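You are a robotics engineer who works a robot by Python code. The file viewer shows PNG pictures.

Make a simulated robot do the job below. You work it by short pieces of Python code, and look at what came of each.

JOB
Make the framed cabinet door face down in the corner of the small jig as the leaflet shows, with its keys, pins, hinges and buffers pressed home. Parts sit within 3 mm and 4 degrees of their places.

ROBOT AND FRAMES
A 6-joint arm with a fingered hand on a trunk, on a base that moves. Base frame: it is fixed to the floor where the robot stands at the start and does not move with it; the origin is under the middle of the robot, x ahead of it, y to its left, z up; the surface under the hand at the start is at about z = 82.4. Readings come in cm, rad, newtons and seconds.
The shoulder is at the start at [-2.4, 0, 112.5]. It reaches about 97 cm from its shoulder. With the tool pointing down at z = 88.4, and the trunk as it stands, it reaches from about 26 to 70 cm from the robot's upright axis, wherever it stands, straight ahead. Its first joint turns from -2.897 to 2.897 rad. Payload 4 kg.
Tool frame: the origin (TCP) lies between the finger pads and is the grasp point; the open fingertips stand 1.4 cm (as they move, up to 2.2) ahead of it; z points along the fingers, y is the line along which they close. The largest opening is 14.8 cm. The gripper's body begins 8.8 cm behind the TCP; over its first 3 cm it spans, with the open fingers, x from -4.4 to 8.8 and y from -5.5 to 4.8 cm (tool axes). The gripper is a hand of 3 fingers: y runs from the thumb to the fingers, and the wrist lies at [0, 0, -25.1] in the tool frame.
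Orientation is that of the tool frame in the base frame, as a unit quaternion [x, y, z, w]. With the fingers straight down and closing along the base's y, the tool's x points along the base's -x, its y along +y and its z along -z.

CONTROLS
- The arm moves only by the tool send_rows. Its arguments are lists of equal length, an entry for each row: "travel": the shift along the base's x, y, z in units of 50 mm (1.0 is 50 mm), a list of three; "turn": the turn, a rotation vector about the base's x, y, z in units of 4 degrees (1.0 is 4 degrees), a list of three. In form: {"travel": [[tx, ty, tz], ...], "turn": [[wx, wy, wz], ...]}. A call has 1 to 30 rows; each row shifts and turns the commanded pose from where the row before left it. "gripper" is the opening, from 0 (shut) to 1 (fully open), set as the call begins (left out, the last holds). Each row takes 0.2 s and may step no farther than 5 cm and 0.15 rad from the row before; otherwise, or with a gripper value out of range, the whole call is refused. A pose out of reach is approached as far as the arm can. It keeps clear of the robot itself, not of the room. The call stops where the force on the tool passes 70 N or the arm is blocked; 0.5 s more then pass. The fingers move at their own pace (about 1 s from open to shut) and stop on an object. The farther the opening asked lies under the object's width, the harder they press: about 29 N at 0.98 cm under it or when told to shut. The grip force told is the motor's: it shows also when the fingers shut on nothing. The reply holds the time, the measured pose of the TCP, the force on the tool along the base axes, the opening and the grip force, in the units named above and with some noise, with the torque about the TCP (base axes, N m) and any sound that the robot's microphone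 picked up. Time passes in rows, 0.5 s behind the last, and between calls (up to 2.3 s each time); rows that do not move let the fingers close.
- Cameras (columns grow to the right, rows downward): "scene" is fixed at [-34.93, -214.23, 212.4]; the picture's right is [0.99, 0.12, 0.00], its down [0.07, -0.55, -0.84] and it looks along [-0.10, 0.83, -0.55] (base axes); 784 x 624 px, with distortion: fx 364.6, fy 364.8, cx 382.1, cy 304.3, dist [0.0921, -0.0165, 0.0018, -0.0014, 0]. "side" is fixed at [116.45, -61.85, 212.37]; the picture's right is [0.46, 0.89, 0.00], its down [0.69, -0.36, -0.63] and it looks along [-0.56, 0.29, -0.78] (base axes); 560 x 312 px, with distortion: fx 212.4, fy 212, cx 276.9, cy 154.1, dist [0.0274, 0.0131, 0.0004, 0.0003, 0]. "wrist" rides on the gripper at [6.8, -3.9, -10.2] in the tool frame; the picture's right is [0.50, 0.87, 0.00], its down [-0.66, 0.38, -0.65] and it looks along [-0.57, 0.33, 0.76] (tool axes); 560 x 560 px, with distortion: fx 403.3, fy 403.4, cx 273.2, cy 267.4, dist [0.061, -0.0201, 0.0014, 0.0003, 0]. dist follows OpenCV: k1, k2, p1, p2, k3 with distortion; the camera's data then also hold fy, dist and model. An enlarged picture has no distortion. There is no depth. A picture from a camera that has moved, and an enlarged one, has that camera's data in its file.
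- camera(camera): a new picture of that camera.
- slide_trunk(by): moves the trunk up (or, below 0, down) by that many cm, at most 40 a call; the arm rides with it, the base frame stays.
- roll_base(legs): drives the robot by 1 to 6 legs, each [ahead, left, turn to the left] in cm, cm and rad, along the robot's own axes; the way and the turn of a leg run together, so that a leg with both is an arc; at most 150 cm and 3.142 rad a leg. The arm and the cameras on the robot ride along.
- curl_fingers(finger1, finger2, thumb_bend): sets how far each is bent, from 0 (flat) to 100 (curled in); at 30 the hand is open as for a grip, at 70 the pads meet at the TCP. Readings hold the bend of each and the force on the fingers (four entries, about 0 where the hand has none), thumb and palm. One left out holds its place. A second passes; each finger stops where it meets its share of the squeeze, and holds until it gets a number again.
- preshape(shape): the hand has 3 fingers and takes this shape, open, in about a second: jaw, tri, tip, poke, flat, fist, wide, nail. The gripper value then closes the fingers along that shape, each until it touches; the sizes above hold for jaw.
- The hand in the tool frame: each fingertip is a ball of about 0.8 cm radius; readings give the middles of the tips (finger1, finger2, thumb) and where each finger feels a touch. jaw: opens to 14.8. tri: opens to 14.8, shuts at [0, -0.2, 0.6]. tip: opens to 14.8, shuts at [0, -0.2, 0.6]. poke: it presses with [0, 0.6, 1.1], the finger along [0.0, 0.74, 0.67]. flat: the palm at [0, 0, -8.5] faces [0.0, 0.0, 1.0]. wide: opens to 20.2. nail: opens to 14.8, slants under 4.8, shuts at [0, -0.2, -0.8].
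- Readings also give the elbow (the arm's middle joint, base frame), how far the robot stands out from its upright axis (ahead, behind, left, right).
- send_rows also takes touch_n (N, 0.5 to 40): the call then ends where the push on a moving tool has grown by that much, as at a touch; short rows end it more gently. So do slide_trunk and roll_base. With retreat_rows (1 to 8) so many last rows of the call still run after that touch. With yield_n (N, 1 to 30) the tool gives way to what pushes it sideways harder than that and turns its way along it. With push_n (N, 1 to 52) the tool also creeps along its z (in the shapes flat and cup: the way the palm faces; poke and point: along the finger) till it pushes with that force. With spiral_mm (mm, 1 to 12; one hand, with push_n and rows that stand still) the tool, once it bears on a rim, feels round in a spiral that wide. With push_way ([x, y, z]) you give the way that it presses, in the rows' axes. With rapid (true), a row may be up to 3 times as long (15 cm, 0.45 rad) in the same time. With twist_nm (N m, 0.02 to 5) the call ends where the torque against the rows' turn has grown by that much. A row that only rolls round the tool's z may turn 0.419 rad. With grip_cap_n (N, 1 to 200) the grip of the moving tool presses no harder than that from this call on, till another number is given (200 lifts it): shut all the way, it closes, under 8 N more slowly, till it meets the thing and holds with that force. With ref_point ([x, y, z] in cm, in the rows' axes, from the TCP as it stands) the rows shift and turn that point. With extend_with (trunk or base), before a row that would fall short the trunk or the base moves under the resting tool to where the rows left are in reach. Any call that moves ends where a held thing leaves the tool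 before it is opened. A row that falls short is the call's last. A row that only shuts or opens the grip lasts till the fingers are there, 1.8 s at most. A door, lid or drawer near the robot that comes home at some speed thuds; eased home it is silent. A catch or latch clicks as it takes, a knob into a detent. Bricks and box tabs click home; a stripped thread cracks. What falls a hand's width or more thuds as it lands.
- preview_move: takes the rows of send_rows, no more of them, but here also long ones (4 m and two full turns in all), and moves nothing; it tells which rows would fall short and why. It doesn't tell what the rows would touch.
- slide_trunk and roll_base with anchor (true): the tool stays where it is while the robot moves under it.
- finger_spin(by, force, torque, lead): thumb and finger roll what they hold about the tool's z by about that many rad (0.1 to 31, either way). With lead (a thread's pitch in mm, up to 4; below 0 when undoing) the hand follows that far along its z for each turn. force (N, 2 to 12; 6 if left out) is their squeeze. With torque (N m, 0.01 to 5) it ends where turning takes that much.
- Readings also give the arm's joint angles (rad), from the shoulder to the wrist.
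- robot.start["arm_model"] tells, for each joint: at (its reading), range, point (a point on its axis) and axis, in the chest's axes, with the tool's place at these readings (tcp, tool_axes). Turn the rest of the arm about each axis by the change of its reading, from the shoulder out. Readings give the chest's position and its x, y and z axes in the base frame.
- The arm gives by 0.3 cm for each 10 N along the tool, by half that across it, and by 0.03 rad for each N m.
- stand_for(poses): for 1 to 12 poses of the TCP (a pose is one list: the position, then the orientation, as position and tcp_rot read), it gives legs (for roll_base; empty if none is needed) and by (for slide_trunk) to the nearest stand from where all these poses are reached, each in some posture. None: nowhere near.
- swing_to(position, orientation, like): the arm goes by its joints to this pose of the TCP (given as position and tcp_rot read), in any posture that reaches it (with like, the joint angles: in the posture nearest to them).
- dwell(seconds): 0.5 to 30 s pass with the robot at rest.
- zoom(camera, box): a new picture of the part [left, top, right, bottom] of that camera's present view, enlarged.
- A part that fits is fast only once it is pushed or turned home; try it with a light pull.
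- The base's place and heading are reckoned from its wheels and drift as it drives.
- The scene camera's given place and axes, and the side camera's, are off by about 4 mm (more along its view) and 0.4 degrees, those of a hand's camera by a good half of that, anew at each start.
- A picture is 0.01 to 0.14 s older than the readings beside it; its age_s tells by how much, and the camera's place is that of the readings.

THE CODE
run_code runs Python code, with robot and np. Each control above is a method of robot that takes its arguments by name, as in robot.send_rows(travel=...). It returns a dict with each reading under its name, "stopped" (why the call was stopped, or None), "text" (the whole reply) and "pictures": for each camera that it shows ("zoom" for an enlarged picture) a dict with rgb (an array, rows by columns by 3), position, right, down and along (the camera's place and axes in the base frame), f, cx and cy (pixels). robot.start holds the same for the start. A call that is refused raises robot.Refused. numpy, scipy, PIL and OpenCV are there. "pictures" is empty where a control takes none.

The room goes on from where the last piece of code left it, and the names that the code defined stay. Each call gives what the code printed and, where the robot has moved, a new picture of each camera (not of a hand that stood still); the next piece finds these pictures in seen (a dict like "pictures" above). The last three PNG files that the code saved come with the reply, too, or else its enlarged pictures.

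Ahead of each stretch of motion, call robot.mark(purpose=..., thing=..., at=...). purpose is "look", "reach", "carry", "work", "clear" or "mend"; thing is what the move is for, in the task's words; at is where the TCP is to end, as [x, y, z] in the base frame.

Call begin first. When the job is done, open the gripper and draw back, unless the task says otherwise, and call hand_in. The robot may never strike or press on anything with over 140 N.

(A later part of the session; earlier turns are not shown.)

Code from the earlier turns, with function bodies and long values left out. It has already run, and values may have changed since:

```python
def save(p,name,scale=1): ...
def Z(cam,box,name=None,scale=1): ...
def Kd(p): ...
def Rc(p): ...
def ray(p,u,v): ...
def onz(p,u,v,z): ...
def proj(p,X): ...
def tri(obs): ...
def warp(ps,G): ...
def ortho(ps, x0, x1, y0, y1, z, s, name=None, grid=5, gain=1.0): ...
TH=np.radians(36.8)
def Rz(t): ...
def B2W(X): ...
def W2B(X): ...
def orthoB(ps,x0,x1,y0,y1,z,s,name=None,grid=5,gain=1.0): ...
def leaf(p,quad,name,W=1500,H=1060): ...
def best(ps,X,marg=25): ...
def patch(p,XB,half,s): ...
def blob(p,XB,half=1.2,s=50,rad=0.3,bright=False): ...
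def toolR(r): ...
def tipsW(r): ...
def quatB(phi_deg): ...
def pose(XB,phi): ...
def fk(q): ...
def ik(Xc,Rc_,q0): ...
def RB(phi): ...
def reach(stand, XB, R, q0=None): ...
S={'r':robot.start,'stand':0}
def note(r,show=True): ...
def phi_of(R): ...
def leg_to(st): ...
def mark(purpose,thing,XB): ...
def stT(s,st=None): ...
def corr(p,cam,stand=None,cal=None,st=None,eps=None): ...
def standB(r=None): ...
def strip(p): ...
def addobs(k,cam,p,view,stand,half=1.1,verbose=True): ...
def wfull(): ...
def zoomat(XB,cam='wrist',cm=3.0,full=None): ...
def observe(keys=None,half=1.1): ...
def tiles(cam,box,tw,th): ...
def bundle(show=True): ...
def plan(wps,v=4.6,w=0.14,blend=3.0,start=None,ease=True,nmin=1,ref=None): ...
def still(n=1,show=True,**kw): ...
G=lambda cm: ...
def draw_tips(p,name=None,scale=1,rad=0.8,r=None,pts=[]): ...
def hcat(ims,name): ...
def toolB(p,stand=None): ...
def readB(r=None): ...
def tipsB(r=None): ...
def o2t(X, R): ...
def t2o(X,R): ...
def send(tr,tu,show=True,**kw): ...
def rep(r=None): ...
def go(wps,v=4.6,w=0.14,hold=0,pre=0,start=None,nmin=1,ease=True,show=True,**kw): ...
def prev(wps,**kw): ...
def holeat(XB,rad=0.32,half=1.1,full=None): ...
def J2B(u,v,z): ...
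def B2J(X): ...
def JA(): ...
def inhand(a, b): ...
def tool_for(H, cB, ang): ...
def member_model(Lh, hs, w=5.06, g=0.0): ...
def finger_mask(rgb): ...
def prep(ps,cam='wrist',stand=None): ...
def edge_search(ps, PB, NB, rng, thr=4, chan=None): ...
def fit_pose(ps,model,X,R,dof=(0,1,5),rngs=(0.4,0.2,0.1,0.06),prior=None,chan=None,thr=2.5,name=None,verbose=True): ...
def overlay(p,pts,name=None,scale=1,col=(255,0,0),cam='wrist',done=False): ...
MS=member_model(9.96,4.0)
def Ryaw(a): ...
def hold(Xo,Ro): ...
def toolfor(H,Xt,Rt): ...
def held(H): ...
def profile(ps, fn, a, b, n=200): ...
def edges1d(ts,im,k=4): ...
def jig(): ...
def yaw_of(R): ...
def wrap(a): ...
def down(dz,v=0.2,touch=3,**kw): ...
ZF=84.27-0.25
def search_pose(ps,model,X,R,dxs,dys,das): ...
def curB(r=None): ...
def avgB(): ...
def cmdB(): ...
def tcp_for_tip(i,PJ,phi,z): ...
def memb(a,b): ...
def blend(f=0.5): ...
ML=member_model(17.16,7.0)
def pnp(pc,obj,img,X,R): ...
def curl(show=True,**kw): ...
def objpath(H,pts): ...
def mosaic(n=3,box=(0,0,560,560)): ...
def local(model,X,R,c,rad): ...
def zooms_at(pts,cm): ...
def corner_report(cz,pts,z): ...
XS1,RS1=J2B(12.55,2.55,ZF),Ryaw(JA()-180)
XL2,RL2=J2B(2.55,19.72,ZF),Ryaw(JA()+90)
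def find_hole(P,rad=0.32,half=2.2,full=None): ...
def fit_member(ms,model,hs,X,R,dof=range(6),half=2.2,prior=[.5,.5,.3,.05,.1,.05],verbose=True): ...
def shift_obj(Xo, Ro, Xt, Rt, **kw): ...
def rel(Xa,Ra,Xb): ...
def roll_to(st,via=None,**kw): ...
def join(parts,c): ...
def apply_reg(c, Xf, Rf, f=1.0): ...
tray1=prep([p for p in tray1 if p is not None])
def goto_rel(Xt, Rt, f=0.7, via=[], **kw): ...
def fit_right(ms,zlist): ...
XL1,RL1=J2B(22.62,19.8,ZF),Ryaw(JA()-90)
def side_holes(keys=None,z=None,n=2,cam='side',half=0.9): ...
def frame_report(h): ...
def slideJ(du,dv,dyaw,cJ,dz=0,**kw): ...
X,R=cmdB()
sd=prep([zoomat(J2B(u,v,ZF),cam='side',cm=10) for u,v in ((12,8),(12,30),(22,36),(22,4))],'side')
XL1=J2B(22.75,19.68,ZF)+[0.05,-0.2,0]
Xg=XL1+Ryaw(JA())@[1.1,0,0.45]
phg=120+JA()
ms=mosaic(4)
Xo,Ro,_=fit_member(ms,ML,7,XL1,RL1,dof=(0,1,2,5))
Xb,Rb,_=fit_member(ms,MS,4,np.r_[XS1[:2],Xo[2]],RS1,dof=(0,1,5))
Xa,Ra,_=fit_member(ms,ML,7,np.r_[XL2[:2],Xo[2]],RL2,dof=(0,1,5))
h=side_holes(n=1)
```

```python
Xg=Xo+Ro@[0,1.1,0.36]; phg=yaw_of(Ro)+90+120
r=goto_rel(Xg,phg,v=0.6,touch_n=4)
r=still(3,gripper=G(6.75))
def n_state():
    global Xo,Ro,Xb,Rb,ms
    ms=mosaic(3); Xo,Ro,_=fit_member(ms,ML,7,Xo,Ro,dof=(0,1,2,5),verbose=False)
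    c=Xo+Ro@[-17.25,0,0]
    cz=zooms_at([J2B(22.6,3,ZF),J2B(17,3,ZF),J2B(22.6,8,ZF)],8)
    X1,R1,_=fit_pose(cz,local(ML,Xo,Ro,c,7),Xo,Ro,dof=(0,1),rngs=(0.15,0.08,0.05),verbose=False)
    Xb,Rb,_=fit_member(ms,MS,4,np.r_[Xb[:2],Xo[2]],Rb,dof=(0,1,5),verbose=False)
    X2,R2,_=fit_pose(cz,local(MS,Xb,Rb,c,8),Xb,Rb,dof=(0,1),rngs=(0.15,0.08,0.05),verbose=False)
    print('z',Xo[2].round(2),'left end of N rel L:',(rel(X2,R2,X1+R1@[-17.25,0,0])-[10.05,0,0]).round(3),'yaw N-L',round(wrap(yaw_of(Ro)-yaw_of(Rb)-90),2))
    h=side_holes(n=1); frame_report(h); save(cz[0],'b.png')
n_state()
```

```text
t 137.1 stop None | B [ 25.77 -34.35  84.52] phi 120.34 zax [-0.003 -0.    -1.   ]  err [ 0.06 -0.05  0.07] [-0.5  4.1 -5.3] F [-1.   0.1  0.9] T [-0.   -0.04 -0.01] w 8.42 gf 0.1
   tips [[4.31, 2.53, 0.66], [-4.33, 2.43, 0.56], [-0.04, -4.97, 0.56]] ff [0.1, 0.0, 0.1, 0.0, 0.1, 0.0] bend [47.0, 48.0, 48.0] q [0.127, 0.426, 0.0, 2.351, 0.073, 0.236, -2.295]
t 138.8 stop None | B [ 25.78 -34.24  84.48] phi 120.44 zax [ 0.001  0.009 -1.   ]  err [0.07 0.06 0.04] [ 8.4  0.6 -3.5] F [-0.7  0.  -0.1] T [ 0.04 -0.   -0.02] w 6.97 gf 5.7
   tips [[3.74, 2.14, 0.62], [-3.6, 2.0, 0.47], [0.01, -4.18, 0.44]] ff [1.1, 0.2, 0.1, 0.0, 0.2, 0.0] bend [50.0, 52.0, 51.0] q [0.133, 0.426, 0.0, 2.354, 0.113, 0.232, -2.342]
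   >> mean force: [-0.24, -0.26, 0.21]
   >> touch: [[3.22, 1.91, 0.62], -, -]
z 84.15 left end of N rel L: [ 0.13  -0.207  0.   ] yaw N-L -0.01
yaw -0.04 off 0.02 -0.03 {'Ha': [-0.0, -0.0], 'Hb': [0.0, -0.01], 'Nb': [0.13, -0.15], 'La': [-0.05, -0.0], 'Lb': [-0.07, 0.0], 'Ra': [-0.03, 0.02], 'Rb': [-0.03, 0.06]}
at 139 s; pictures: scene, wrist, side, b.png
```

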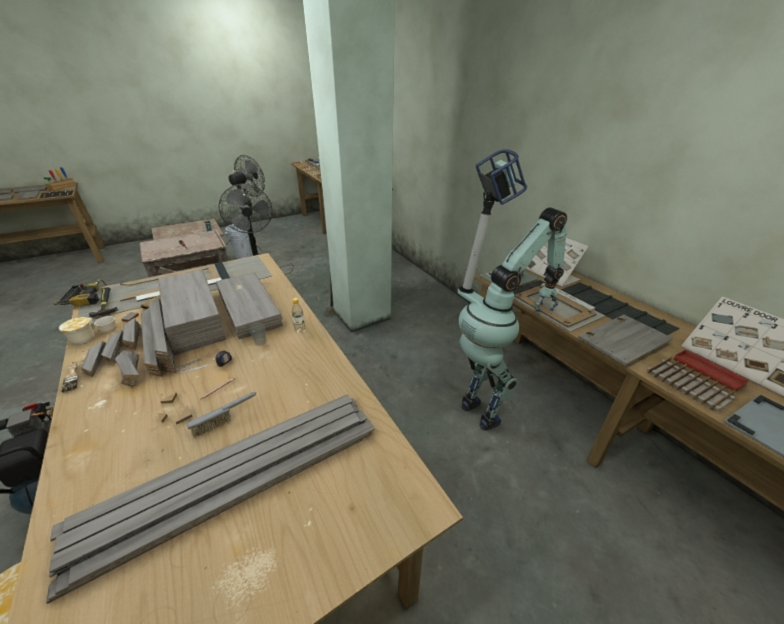

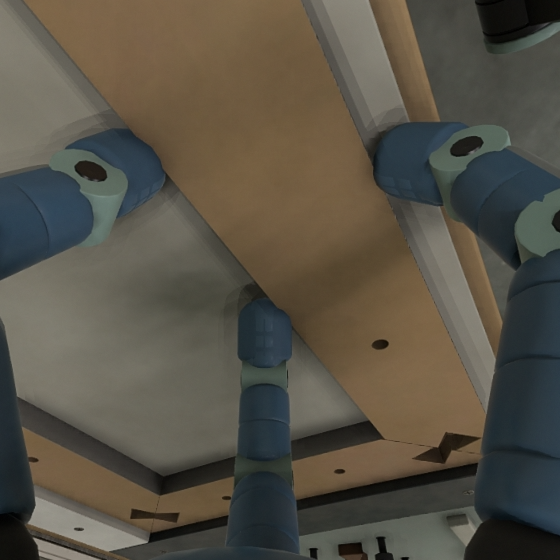

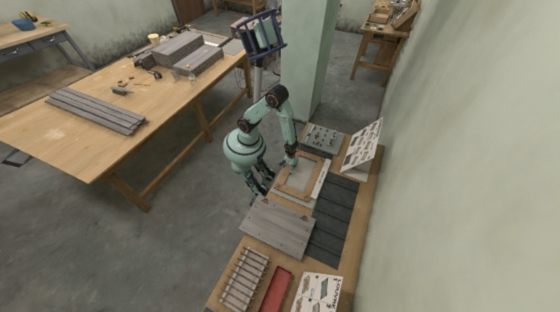

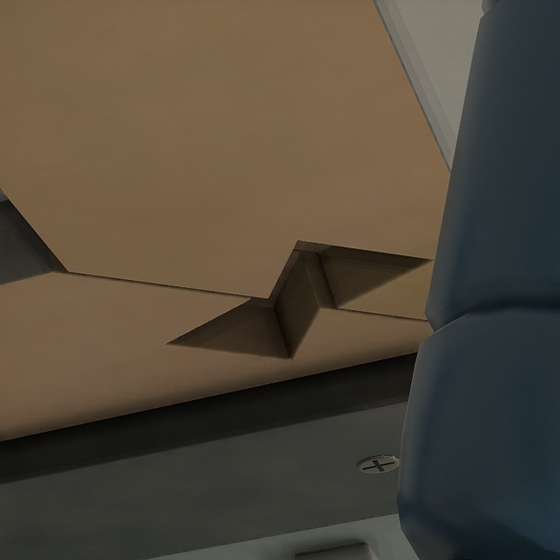

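```python
r=slideJ(-0.14,0.19,0,(22.8,19.8),v=0.25,ease=False,pre=1,hold=1)
n_state()
```

```text
t 139.9 stop None | B [ 25.94 -34.65  84.54] phi 120.43 zax [ 0.001  0.007 -1.   ]  err [ 0.1  -0.16  0.1 ] [ 6.9  0.7 -3.6] F [-0.7  0.4 -0.1] T [ 0.03  0.02 -0.03] w 6.71 gf 0.5
   tips [[3.74, 2.14, 0.62], [-3.38, 1.78, 0.48], [0.03, -4.17, 0.68]] ff [2.5, 0.9, 0.1, 0.0, 1.1, 0.0] bend [51.0, 53.0, 52.0] q [0.14, 0.428, 0.0, 2.347, 0.113, 0.237, -2.347]
   >> touch: [[3.18, 1.94, 0.61], [-2.78, 2.19, 0.51], [0.62, -3.71, 0.63]]
z 84.19 left end of N rel L: [-0.08  -0.034  0.   ] yaw N-L -0.12
yaw -0.04 off 0.02 -0.03 {'Ha': [-0.0, -0.01], 'Hb': [0.0, -0.01], 'Nb': [-0.06, 0.02], 'La': [-0.05, -0.0], 'Lb': [-0.07, 0.0], 'Ra': [-0.03, 0.02], 'Rb': [-0.03, 0.06]}
at 140 s; pictures: scene, wrist, side, b.png
```

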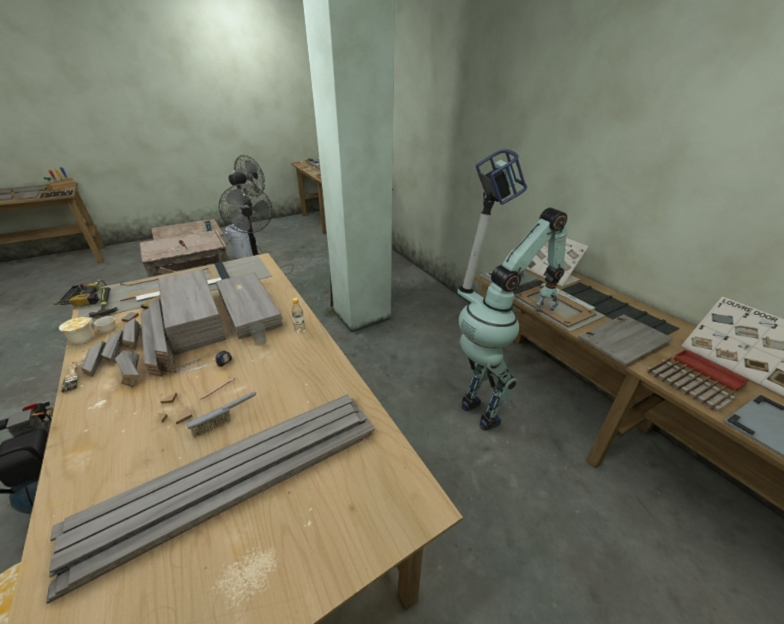

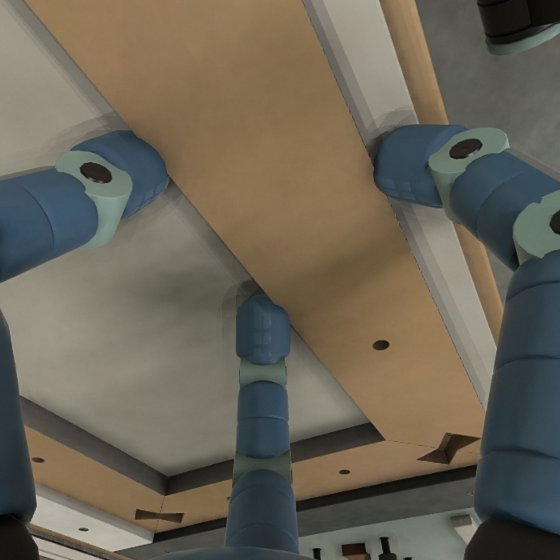

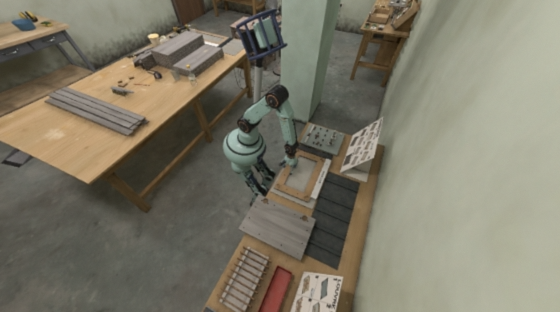

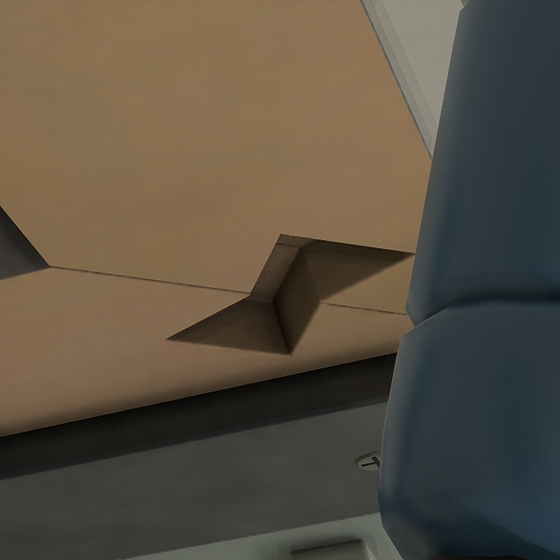

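```python
r=slideJ(0.06,-0.01,0.03,(22.6,19.8),v=0.25,ease=False,hold=1,show=False)
h=side_holes(n=1); frame_report(h)
X,R=cmdB()
mark('clear','second long frame stile',X+[0,0,2.6])
r=go([(X+[0,0,2.6],R)],v=1.0,gripper=G(8.4),pre=2)
n_state()
sd=prep([zoomat([x,y,84.5],cam='side',cm=10) for x,y in ((30,5),(42,5),(45,10))],'side')
_=orthoB(sd,21,55,-10,20,84.55,32,'a.png',grid=2,gain=1.3)
```

```text
yaw -0.03 off 0.02 -0.03 {'Ha': [-0.0, -0.01], 'Hb': [0.0, -0.01], 'Nb': [-0.08, 0.03], 'La': [-0.05, -0.0], 'Lb': [-0.07, 0.0], 'Ra': [-0.03, 0.02], 'Rb': [-0.04, 0.06]}
t 143.0 stop None | B [ 25.82 -34.61  87.24] phi 120.46 zax [ 0.002  0.01  -1.   ]  err [ 0.03 -0.12  0.19] [ 9.5 -0.9 -3.7] F [ 0.7  0.2 -0.1] T [-0.01 -0.    0.01] w 8.4 gf 0.1
   tips [[4.43, 2.57, 0.53], [-4.3, 2.52, 0.56], [-0.03, -4.95, 0.63]] ff [0.0, 0.1, 0.1, 0.1, 0.0, 0.1] bend [47.0, 48.0, 47.0] q [0.145, 0.349, 0.0, 2.354, 0.091, 0.309, -2.328]
z 84.31 left end of N rel L: [-0.082 -0.017  0.   ] yaw N-L -0.1
yaw -0.04 off 0.02 -0.03 {'Ha': [-0.0, -0.01], 'Hb': [0.0, -0.01], 'Nb': [-0.09, 0.04], 'La': [-0.05, -0.0], 'Lb': [-0.07, 0.0], 'Ra': [-0.03, 0.02], 'Rb': [-0.04, 0.06]}
at 143 s; pictures: scene, wrist, side, b.png, a.png
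```

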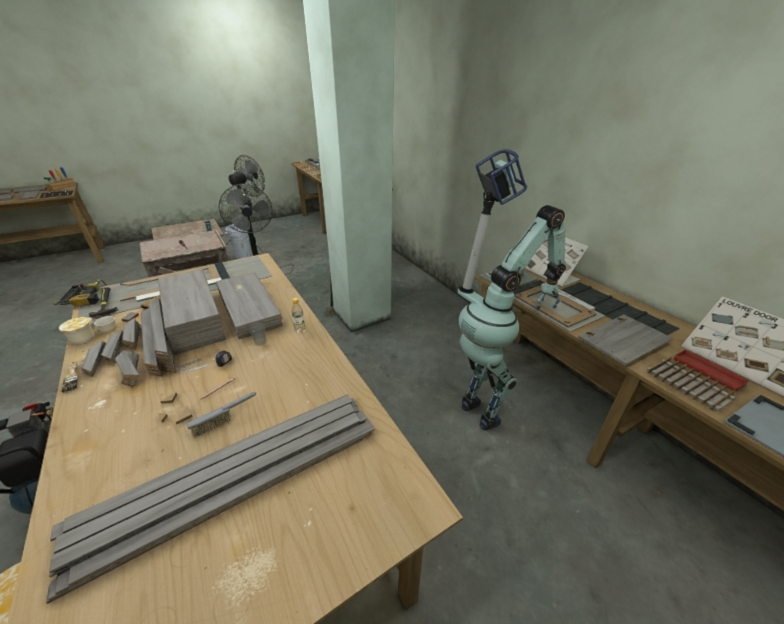

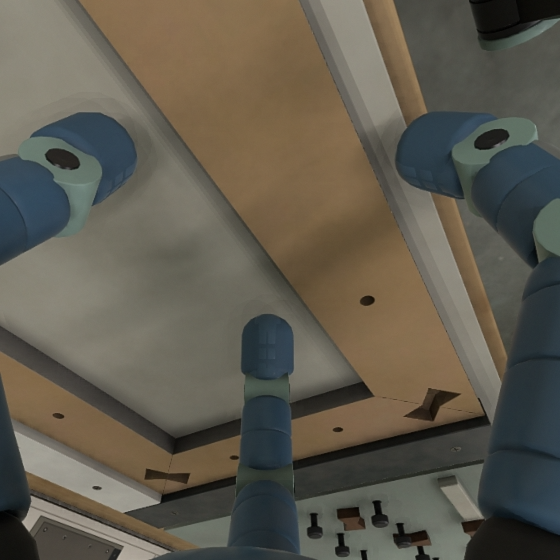

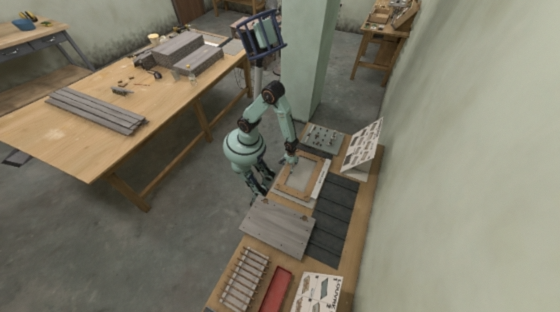

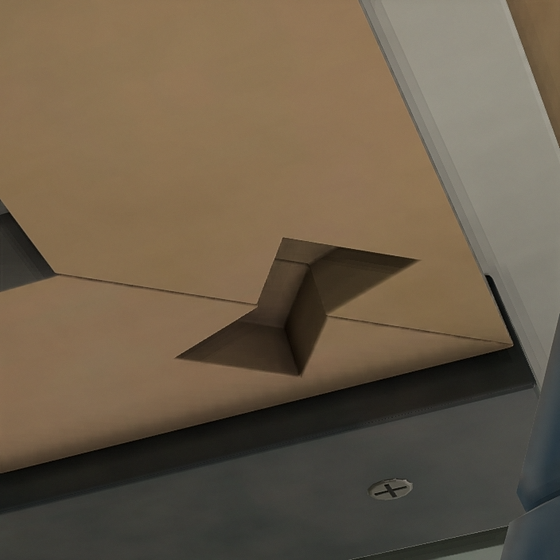

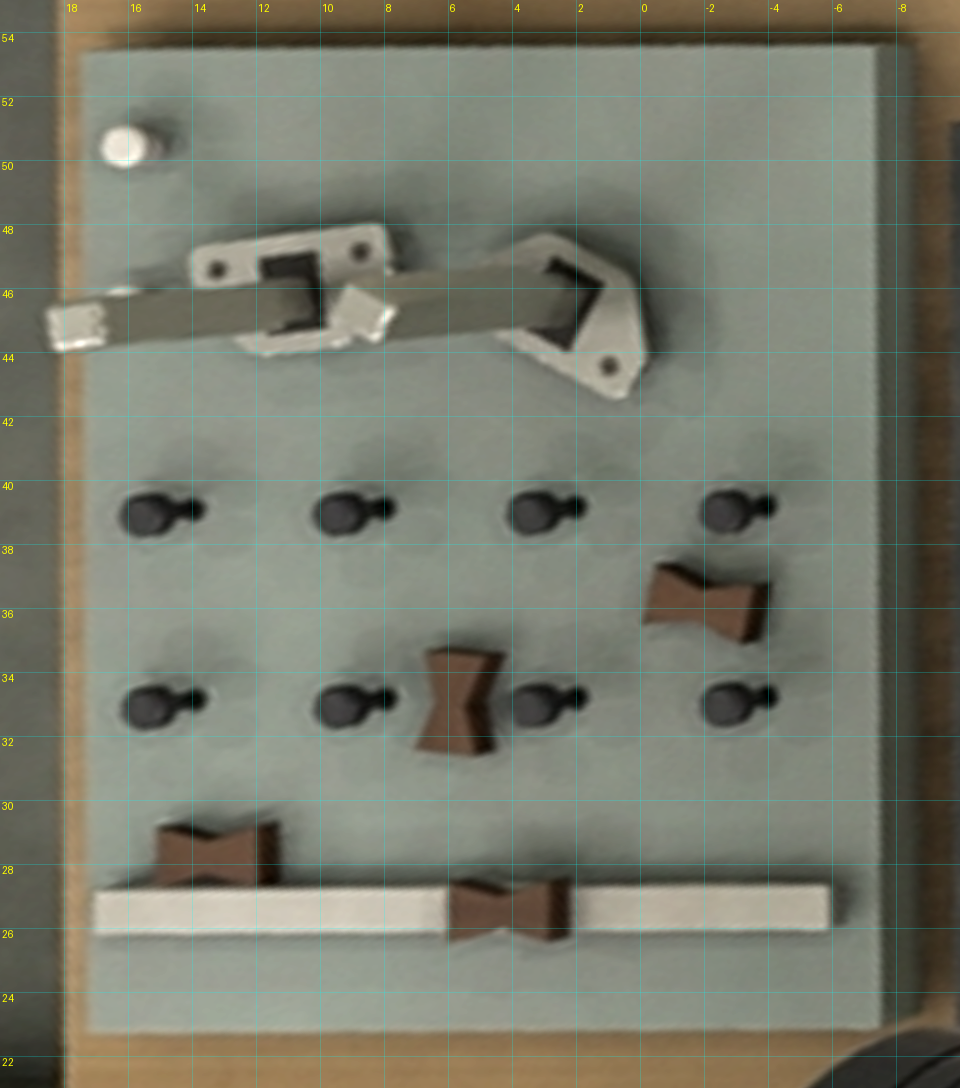

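```python
FR={'H':(J2B(2.55,19.79,ZF),Ryaw(JA()+90)),'L':(J2B(12.54,2.55,ZF),Ryaw(JA()-180)),'R':(J2B(12.57,37.09,ZF),Ryaw(JA()+0.25)),'N':(J2B(22.55,19.83,ZF),Ryaw(JA()-90.05))}
KEYS={'K1':([36.1,-1.85,84.55],80.),'K2':([33.05,5.7,84.55],-3.),'K3':([28.4,13.5,84.55],90.),'K4':([26.6,4.05,85.15],90.)}
c,a=KEYS['K1']; Xg=np.array(c)+Ryaw(a)@[-0.75,0,0]; Xg[2]=89.0
mark('reach','key',Xg-[0,0,4])
X,R=cmdB()
r=go([(X+[2,6,3],phi_of(R)-8),(Xg,a)],v=[3,4.4],w=0.145)
def shape(s,show=True):
    r=robot.preshape(shape=s); S['r']=r
    if show: rep(r)
    return r
r=shape('nail')
ms=mosaic(4); TRAY=[ms]
_=orthoB(ms,26,54,-10,16,84.55,36,'a.png',grid=2,gain=1.3)
```

```text
t 145.7 stop None | B [35.82 -2.56 88.93] phi 79.96 zax [ 0.     0.001 -1.   ]  err [-0.15  0.03 -0.07] [ 1.1 -0.1 -0.8] F [0.4 0.4 0. ] T [-0.05 -0.    0.01] w 8.4 gf 0.1
   tips [[4.43, 2.57, 0.53], [-4.3, 2.52, 0.56], [-0.03, -4.95, 0.63]] ff [0.0, 0.0, 0.0, 0.0, 0.0, 0.0] bend [47.0, 48.0, 47.0] q [-0.557, 0.604, 0.0, 1.735, -0.11, 0.695, -0.756]
t 146.6 stop None | B [35.91 -2.51 88.91] phi 80.12 zax [ 0.     0.001 -1.   ]  err [-0.06  0.08 -0.09] [ 0.9 -0.2  2.2] F [0.2 1.1 0. ] T [ 0.   -0.03 -0.01] w 14.7 gf 0.0
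   tips [[6.97, 3.97, 0.66], [-7.08, 4.14, 0.62], [0.0, -8.12, 0.68]] ff [0.0, 0.0, 0.1, 0.0, 0.1, 0.0] bend [30.0, 30.0, 31.0] q [-0.555, 0.602, 0.0, 1.737, -0.108, 0.691, -0.759]
at 147 s; pictures: scene, wrist, side, a.png
```

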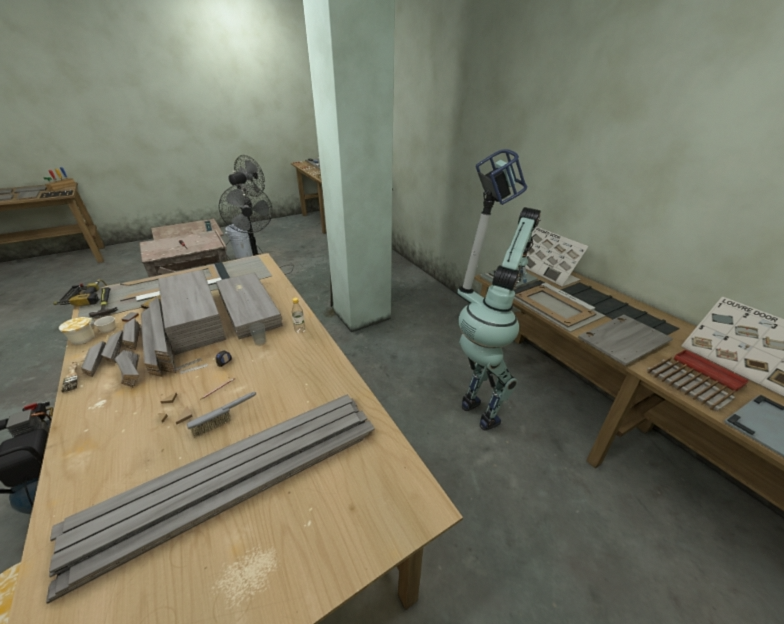

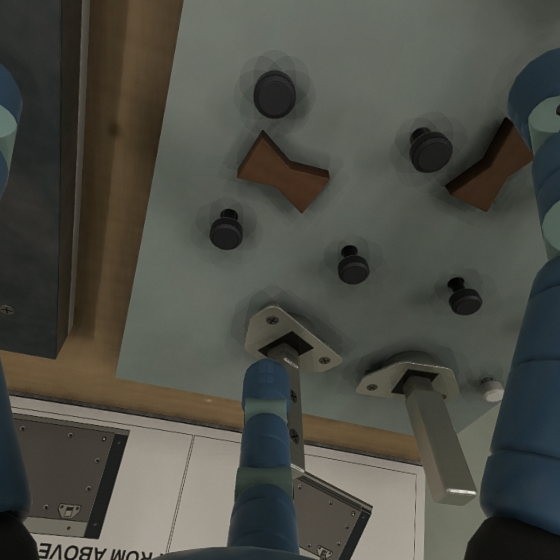

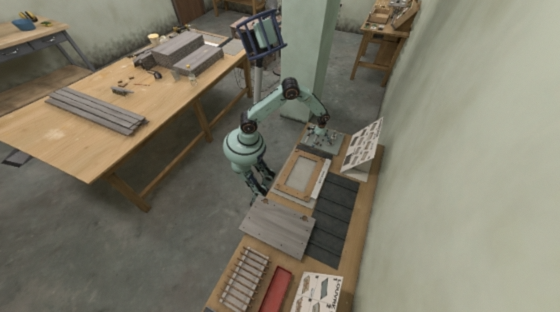

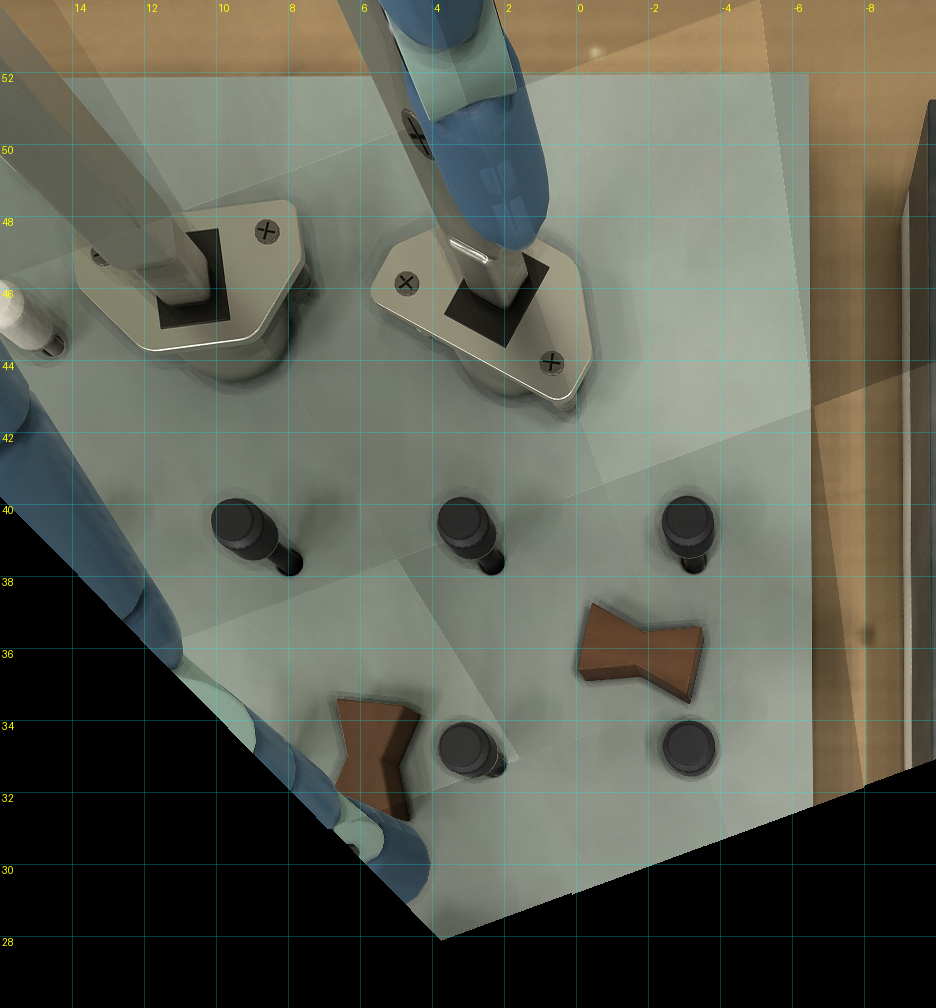

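```python
def key_model(L=3.1,We=1.96,Wn=0.95,step=0.12):
    poly=[(L/2,-We/2),(L/2,We/2),(0,Wn/2),(-L/2,We/2),(-L/2,-We/2),(0,-Wn/2)]
    P=[];N=[]
    for i in range(6):
        a=np.array(poly[i]);b=np.array(poly[(i+1)%6]); l=np.linalg.norm(b-a); t=(b-a)/l
        for f in np.linspace(0.18,l-0.18,11): P.append(a+f*t); N.append([t[1],-t[0]])
    return np.c_[np.array(P),np.zeros(len(P))],np.c_[np.array(N),np.zeros(len(P))]
MK=key_model()
kz=zooms_at([[36.0,-1.8,84.55]],4.5)
X1,R1,inf=fit_pose(kz,MK,[35.9,-1.8,84.55],Ryaw(76),dof=(0,1,5),rngs=(0.3,0.15,0.08,0.06),thr=1.5)
E=edge_search(kz,X1+MK[0]@R1.T,MK[1]@R1.T,0.1,1.5)
print([np.round([e[2] if e else np.nan for e in E[11*i:11*i+11]],2).tolist() for i in range(6)])
X2,R2,inf=fit_pose(tray1[:1],MK,X1,R1,dof=(0,1,5),rngs=(0.4,0.3,0.15,0.08,0.06),thr=1.5)
print(tri([(kz[0],*proj(kz[0],B2W(X1))),(tray1[0],*proj(tray1[0],B2W(X2)))])[0]@Rz(TH))
_=overlay(kz[0],X1+MK[0]@R1.T,'a.png',1.8,done=True)
pz=zooms_at([[39.1,-3.2,85.3]],4.5); save(pz[0],'b.png',1.5)
```

```text
fit n 32 inl 23 med 0.008 X [35.93  -1.903 84.55 ] yaw 79.03 normal [0. 0. 1.]
[[nan, nan, nan, nan, nan, nan, nan, nan, nan, nan, -0.02], [nan, nan, nan, -0.1, nan, -0.09, -0.09, -0.09, -0.09, -0.09, nan], [0.0, 0.0, 0.0, 0.03, 0.03, 0.03, 0.04, 0.04, 0.04, 0.04, 0.04], [-0.01, -0.01, -0.0, 0.0, 0.01, 0.01, 0.02, 0.02, 0.02, 0.0, nan], [0.02, 0.02, 0.03, 0.03, 0.03, 0.04, 0.04, 0.04, 0.05, 0.05, 0.04], [-0.01, -0.01, -0.01, -0.01, -0.0, 0.0, -0.0, 0.0, 0.0, 0.01, 0.01]]
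fit n 12 inl 12 med 0.001 X [35.966 -1.899 84.55 ] yaw 76.18 normal [0. 0. 1.]
[35.94306442 -1.90823555 84.552145  ]
at 147 s; pictures: a.png, b.png
```

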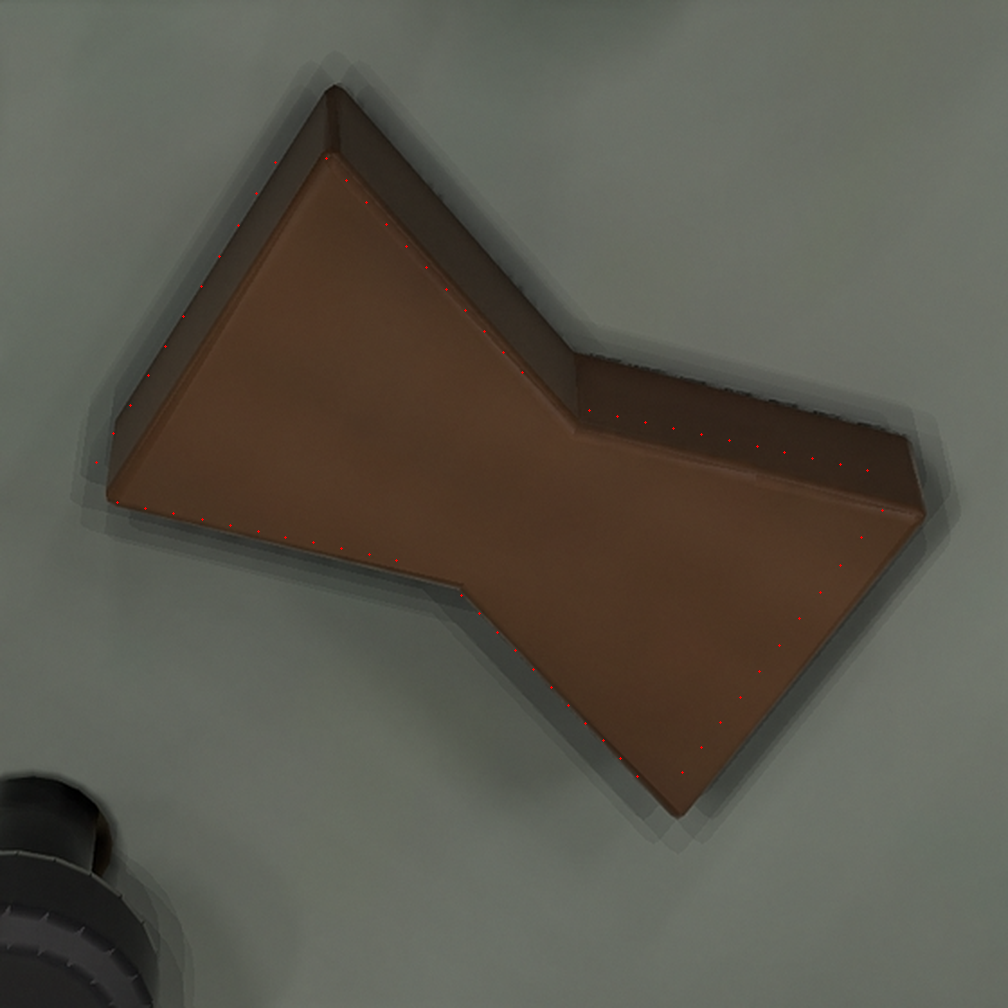

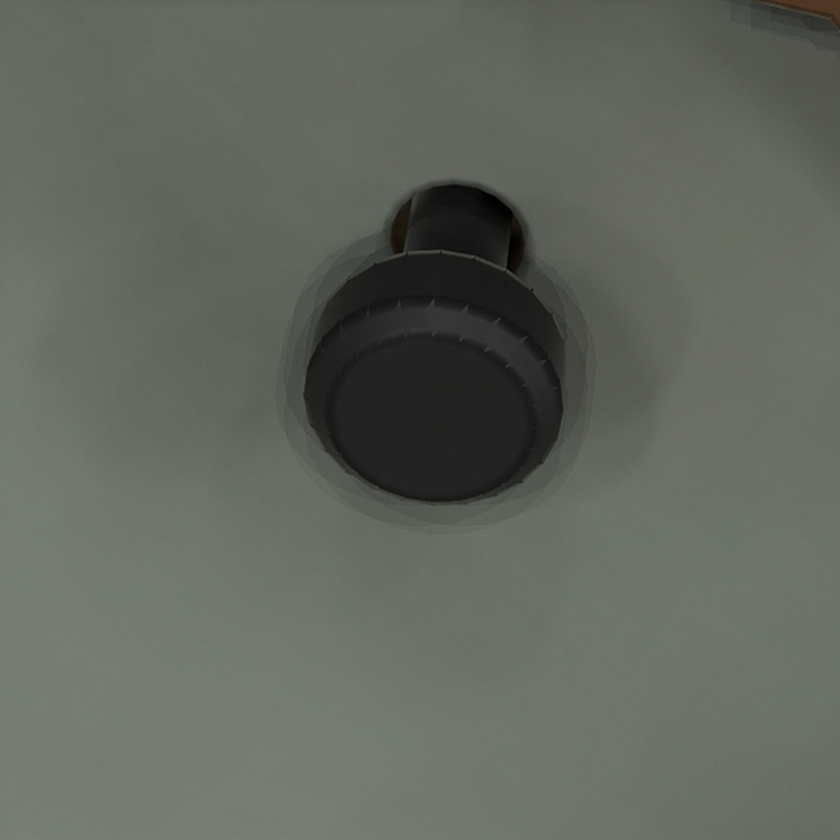

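```python
def isect(p1,p2,p3,p4):
    a=np.cross(np.r_[p1,1],np.r_[p2,1]); b=np.cross(np.r_[p3,1],np.r_[p4,1]); c=np.cross(a,b); return c[:2]/c[2]
pts=np.array([(331,147),(103,499),(461,589),(679,821),(927,516),(577,426)])/1.8-0.22
P=np.array([W2B(onz(kz[0],u,v,84.53)) for u,v in pts])
print('ends',np.linalg.norm(P[0]-P[1]),np.linalg.norm(P[3]-P[4]),'neck',np.linalg.norm(P[2]-P[5]),'len',np.linalg.norm((P[0]+P[1]-P[3]-P[4])/2)); c=P[[0,1,3,4]].mean(0); d=P[3]+P[4]-P[0]-P[1]; a=np.degrees(np.arctan2(d[1],d[0])); print(c,a)
def prism_sil(poly,h,X,R,cam,n=11,marg=0.18,rnd=0.015):
    P=[];N=[]; o=R.T@(cam-X); m=len(poly)
    for i in range(m):
        a=np.array(poly[i],float);b=np.array(poly[(i+1)%m],float); l=np.linalg.norm(b-a); t=(b-a)/l; nn=np.array([t[1],-t[0]])
        for f in np.linspace(marg,l-marg,n):
            q=a+f*t; front=(o[:2]-q)@nn>0; P.append([q[0]-rnd*nn[0],q[1]-rnd*nn[1],-h+rnd if front else -rnd]); N.append([nn[0],nn[1],0])
    return np.array(P),np.array(N)
def keypoly(L,We,Wn): return [(L/2,-We/2),(L/2,We/2),(0,Wn/2),(-L/2,We/2),(-L/2,-We/2),(0,-Wn/2)]
KD=[3.1,1.98,0.95,0.78]
cam=W2B(kz[0]['position'])
for it in range(2):
    M=prism_sil(keypoly(*KD[:3]),KD[3],c,Ryaw(a),cam)
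    X1,R1,inf=fit_pose(kz,M,np.r_[c[:2],84.55],Ryaw(a),dof=(0,1,5),rngs=(0.1,0.06),thr=1.5)
    E=edge_search(kz,X1+M[0]@R1.T,M[1]@R1.T,0.08,1.5)
print([np.round([e[2] if e else np.nan for e in E[11*i:11*i+11:2]],3).tolist() for i in range(6)])
_=overlay(kz[0],X1+M[0]@R1.T,'a.png',1.8,done=True)
```

```text
ends 1.9226492297441908 1.912673420737523 neck 0.9490199004067756 len 3.130459296132439
[35.99736148 -1.75857638 84.53      ] 77.3477292257891
fit n 56 inl 53 med 0.007 X [35.991 -1.786 84.55 ] yaw 77.63 normal [0. 0. 1.]
fit n 56 inl 53 med 0.007 X [35.991 -1.786 84.55 ] yaw 77.63 normal [0. 0. 1.]
[[nan, nan, 0.053, nan, 0.026, 0.053], [-0.021, -0.018, -0.023, nan, 0.002, 0.002], [0.018, 0.013, 0.009, nan, 0.001, -0.002], [0.002, 0.003, 0.003, 0.004, 0.005, nan], [0.001, 0.0, 0.006, 0.009, 0.011, 0.014], [0.005, -0.001, -0.003, -0.007, nan, -0.013]]
at 147 s; pictures: a.png
```

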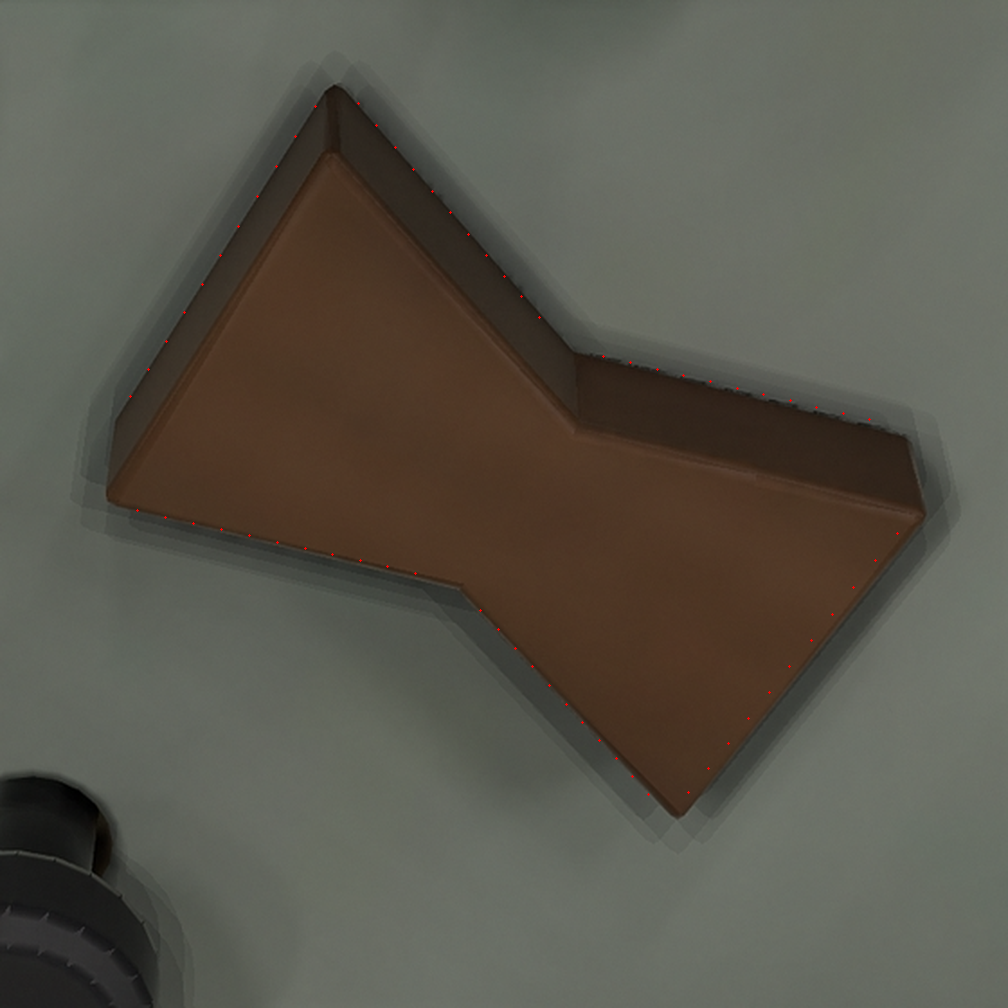

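```python
import inspect
print(S.keys())
print(curB())
```

```text
dict_keys(['r', 'stand', 'cmd'])
(array([35.90531278, -2.50924291, 88.91397942]), array([[-9.85183138e-01,  1.71505505e-01,  2.00032238e-04],
       [ 1.71505617e-01,  9.85182704e-01,  9.25414475e-04],
       [-3.83518162e-05,  9.46007770e-04, -9.99999549e-01]]))
at 147 s; pictures: none, as the robot has not moved
```

```python
r=robot.camera(camera='wrist'); save(r['pictures']['wrist'],'w.png',2)
print(r['text'])
p=Z('side',[170,60,400,230],'s.png',1)
```

```text
taken
at 147 s; pictures: w.png, s.png
```

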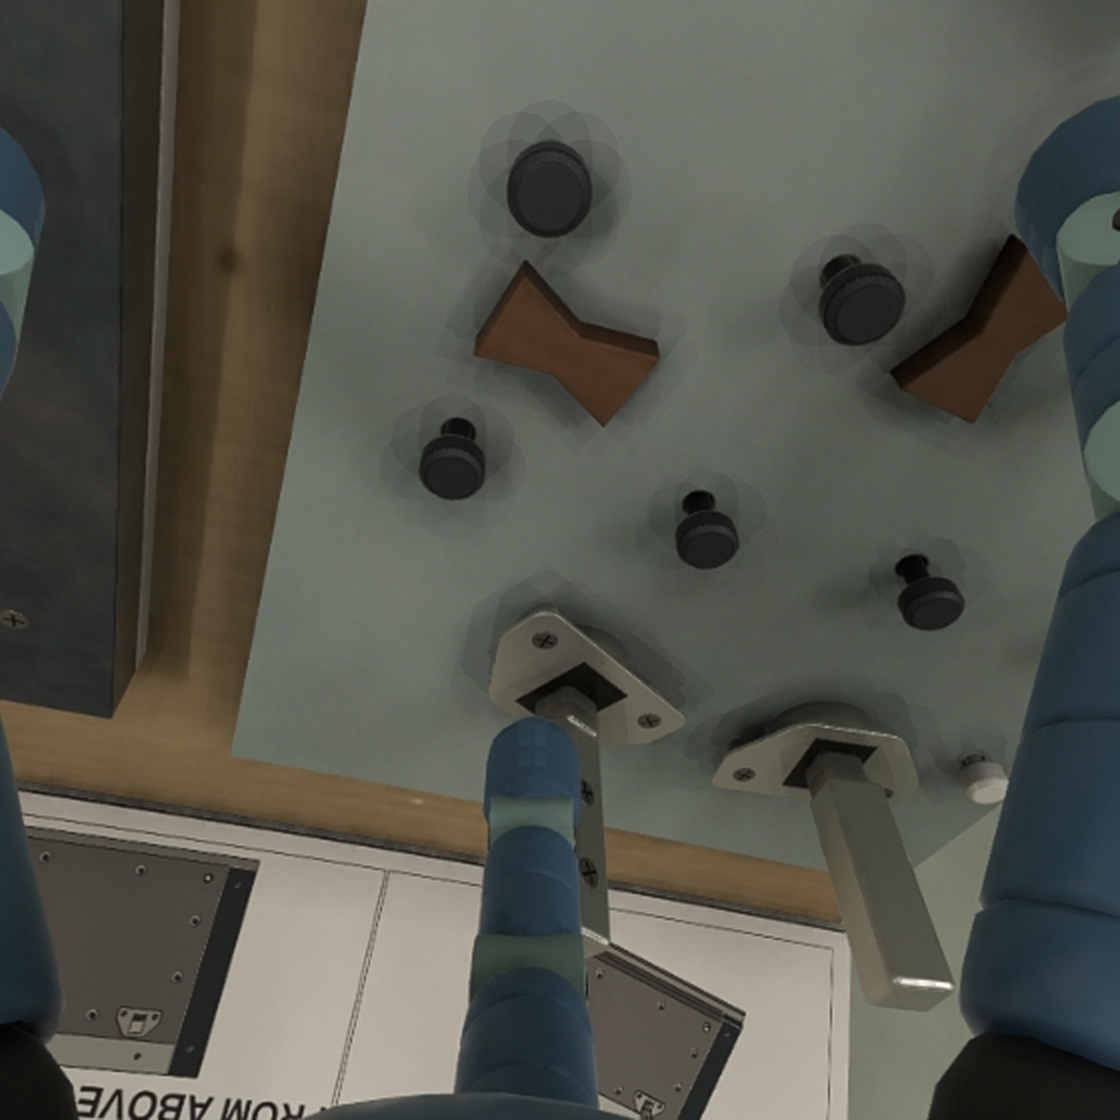

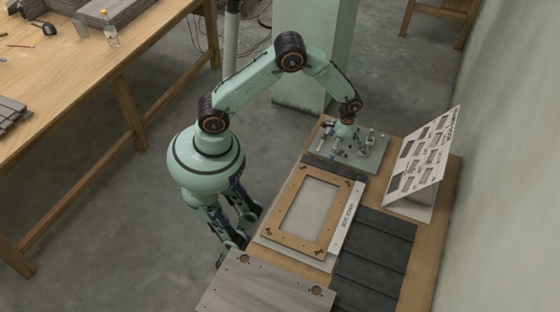

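```python
K1=np.array([35.99,-1.77,84.55]); a=np.radians(77.6); T1=K1-0.75*np.array([np.cos(a),np.sin(a),0])
mark('reach','key',[T1[0],T1[1],84.3])
goto_rel([T1[0],T1[1],88.0],77.6,v=0.25,gripper=G(3.3),pre=2,hold=1)
p=Z('wrist',[130,130,430,430]); draw_tips(p,'a.png',2)
```

```text
t 150.6 stop None | B [35.85 -2.65 88.18] phi 77.50 zax [-0.001  0.001 -1.   ]  err [-0.03 -0.09  0.12] [ 1.6  0.7 -0.9] F [-0.8 -0.3 -0.2] T [-0.01  0.02  0.  ] w 3.14 gf 0.1
   tips [[2.11, 1.26, -0.79], [-2.04, 1.21, -0.79], [0.03, -2.48, -0.81]] ff [0.0, 0.0, 0.1, 0.1, 0.1, 0.0] bend [66.0, 66.0, 54.0] q [-0.553, 0.616, 0.0, 1.74, -0.11, 0.675, -0.714]
at 151 s; pictures: scene, wrist, side, a.png
```

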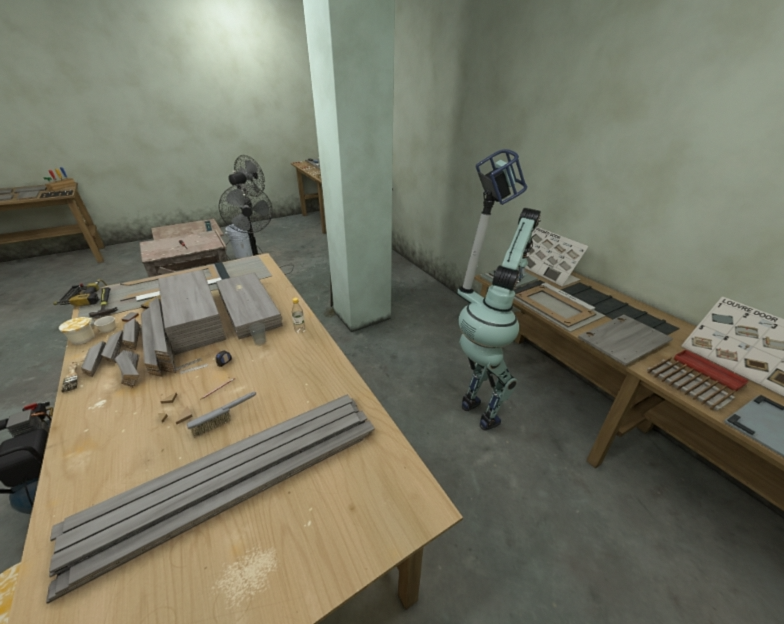

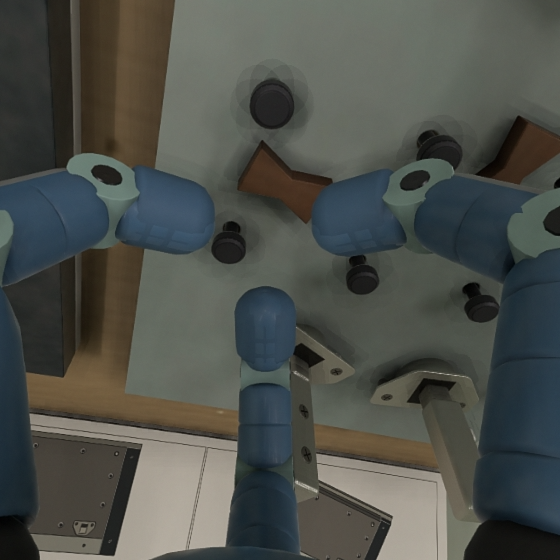

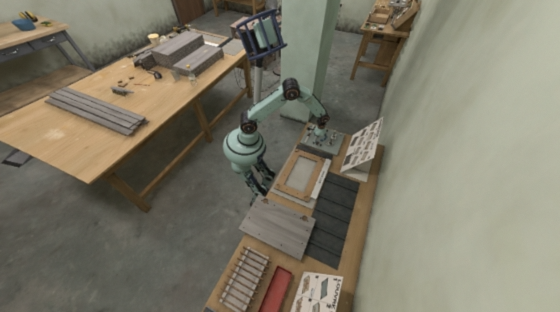

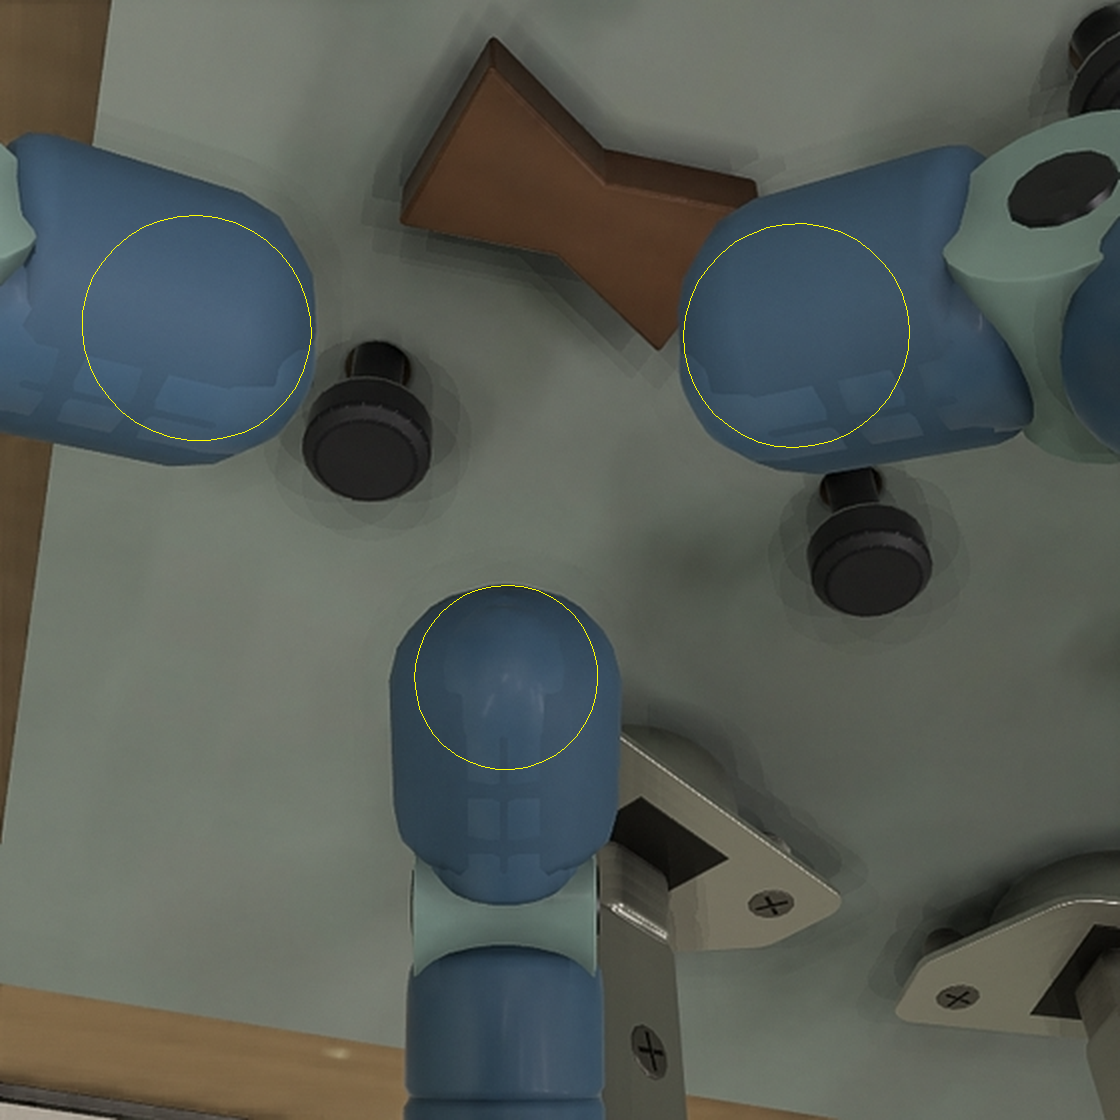

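```python
pw=corr(wfull(),'wrist'); X,R=curB(); cam=W2B(pw['position'])
for nm,(u,v),nrm,off in [('thumb',(108,174),R[:,0],0.95),('f1',(414,180),R@np.array([0.5,-0.866,0]),0.95)]:
    d=W2B(ray(pw,u,v)[1] if isinstance(ray(pw,u,v),tuple) else ray(pw,u,v))
    t=(off-(cam-X)@nrm)/(d@nrm); P=R.T@(cam+t*d-X); print(nm,P.round(2))
KD=[3.14,1.96,0.95,0.78]
def fit_key(X,R,dof=(0,1,5),cm=4.6,prior=None,name=None,rngs=(0.25,0.12,0.06,0.04),ps=None,thr=2.5):
    ps=ps or zooms_at([X-0.3*R[:,2]],cm); cam=W2B(ps[0]['position'])
    for k in range(2):
        m=prism_sil(keypoly(*KD[:3]),KD[3],X,R,cam)
        X,R,info=fit_pose(ps,m,X,R,dof=dof,rngs=rngs if k==0 else rngs[-2:],prior=prior,verbose=k==1,thr=thr)
    if name:
        Pt=key_model(*KD[:3])[0]; overlay(ps[0],np.r_[X+Pt@R.T,X+m[0]@R.T],name,2,done=True)
    return X,R,info
Xk,Rk,info=fit_key(K1,Ryaw(77.6),name='a.png')
print(curB()[0],cmdB()[0])
```

```text
thumb [ 0.95 -4.44 -1.74]
f1 [ 4.29  1.38 -1.96]
fit n 35 inl 34 med 0.003 X [35.987 -1.846 84.55 ] yaw 77.27 normal [0. 0. 1.]
[35.84849415 -2.64824102 88.17717975] [35.87406426 -2.55805824 88.06021441]
at 151 s; pictures: a.png
```

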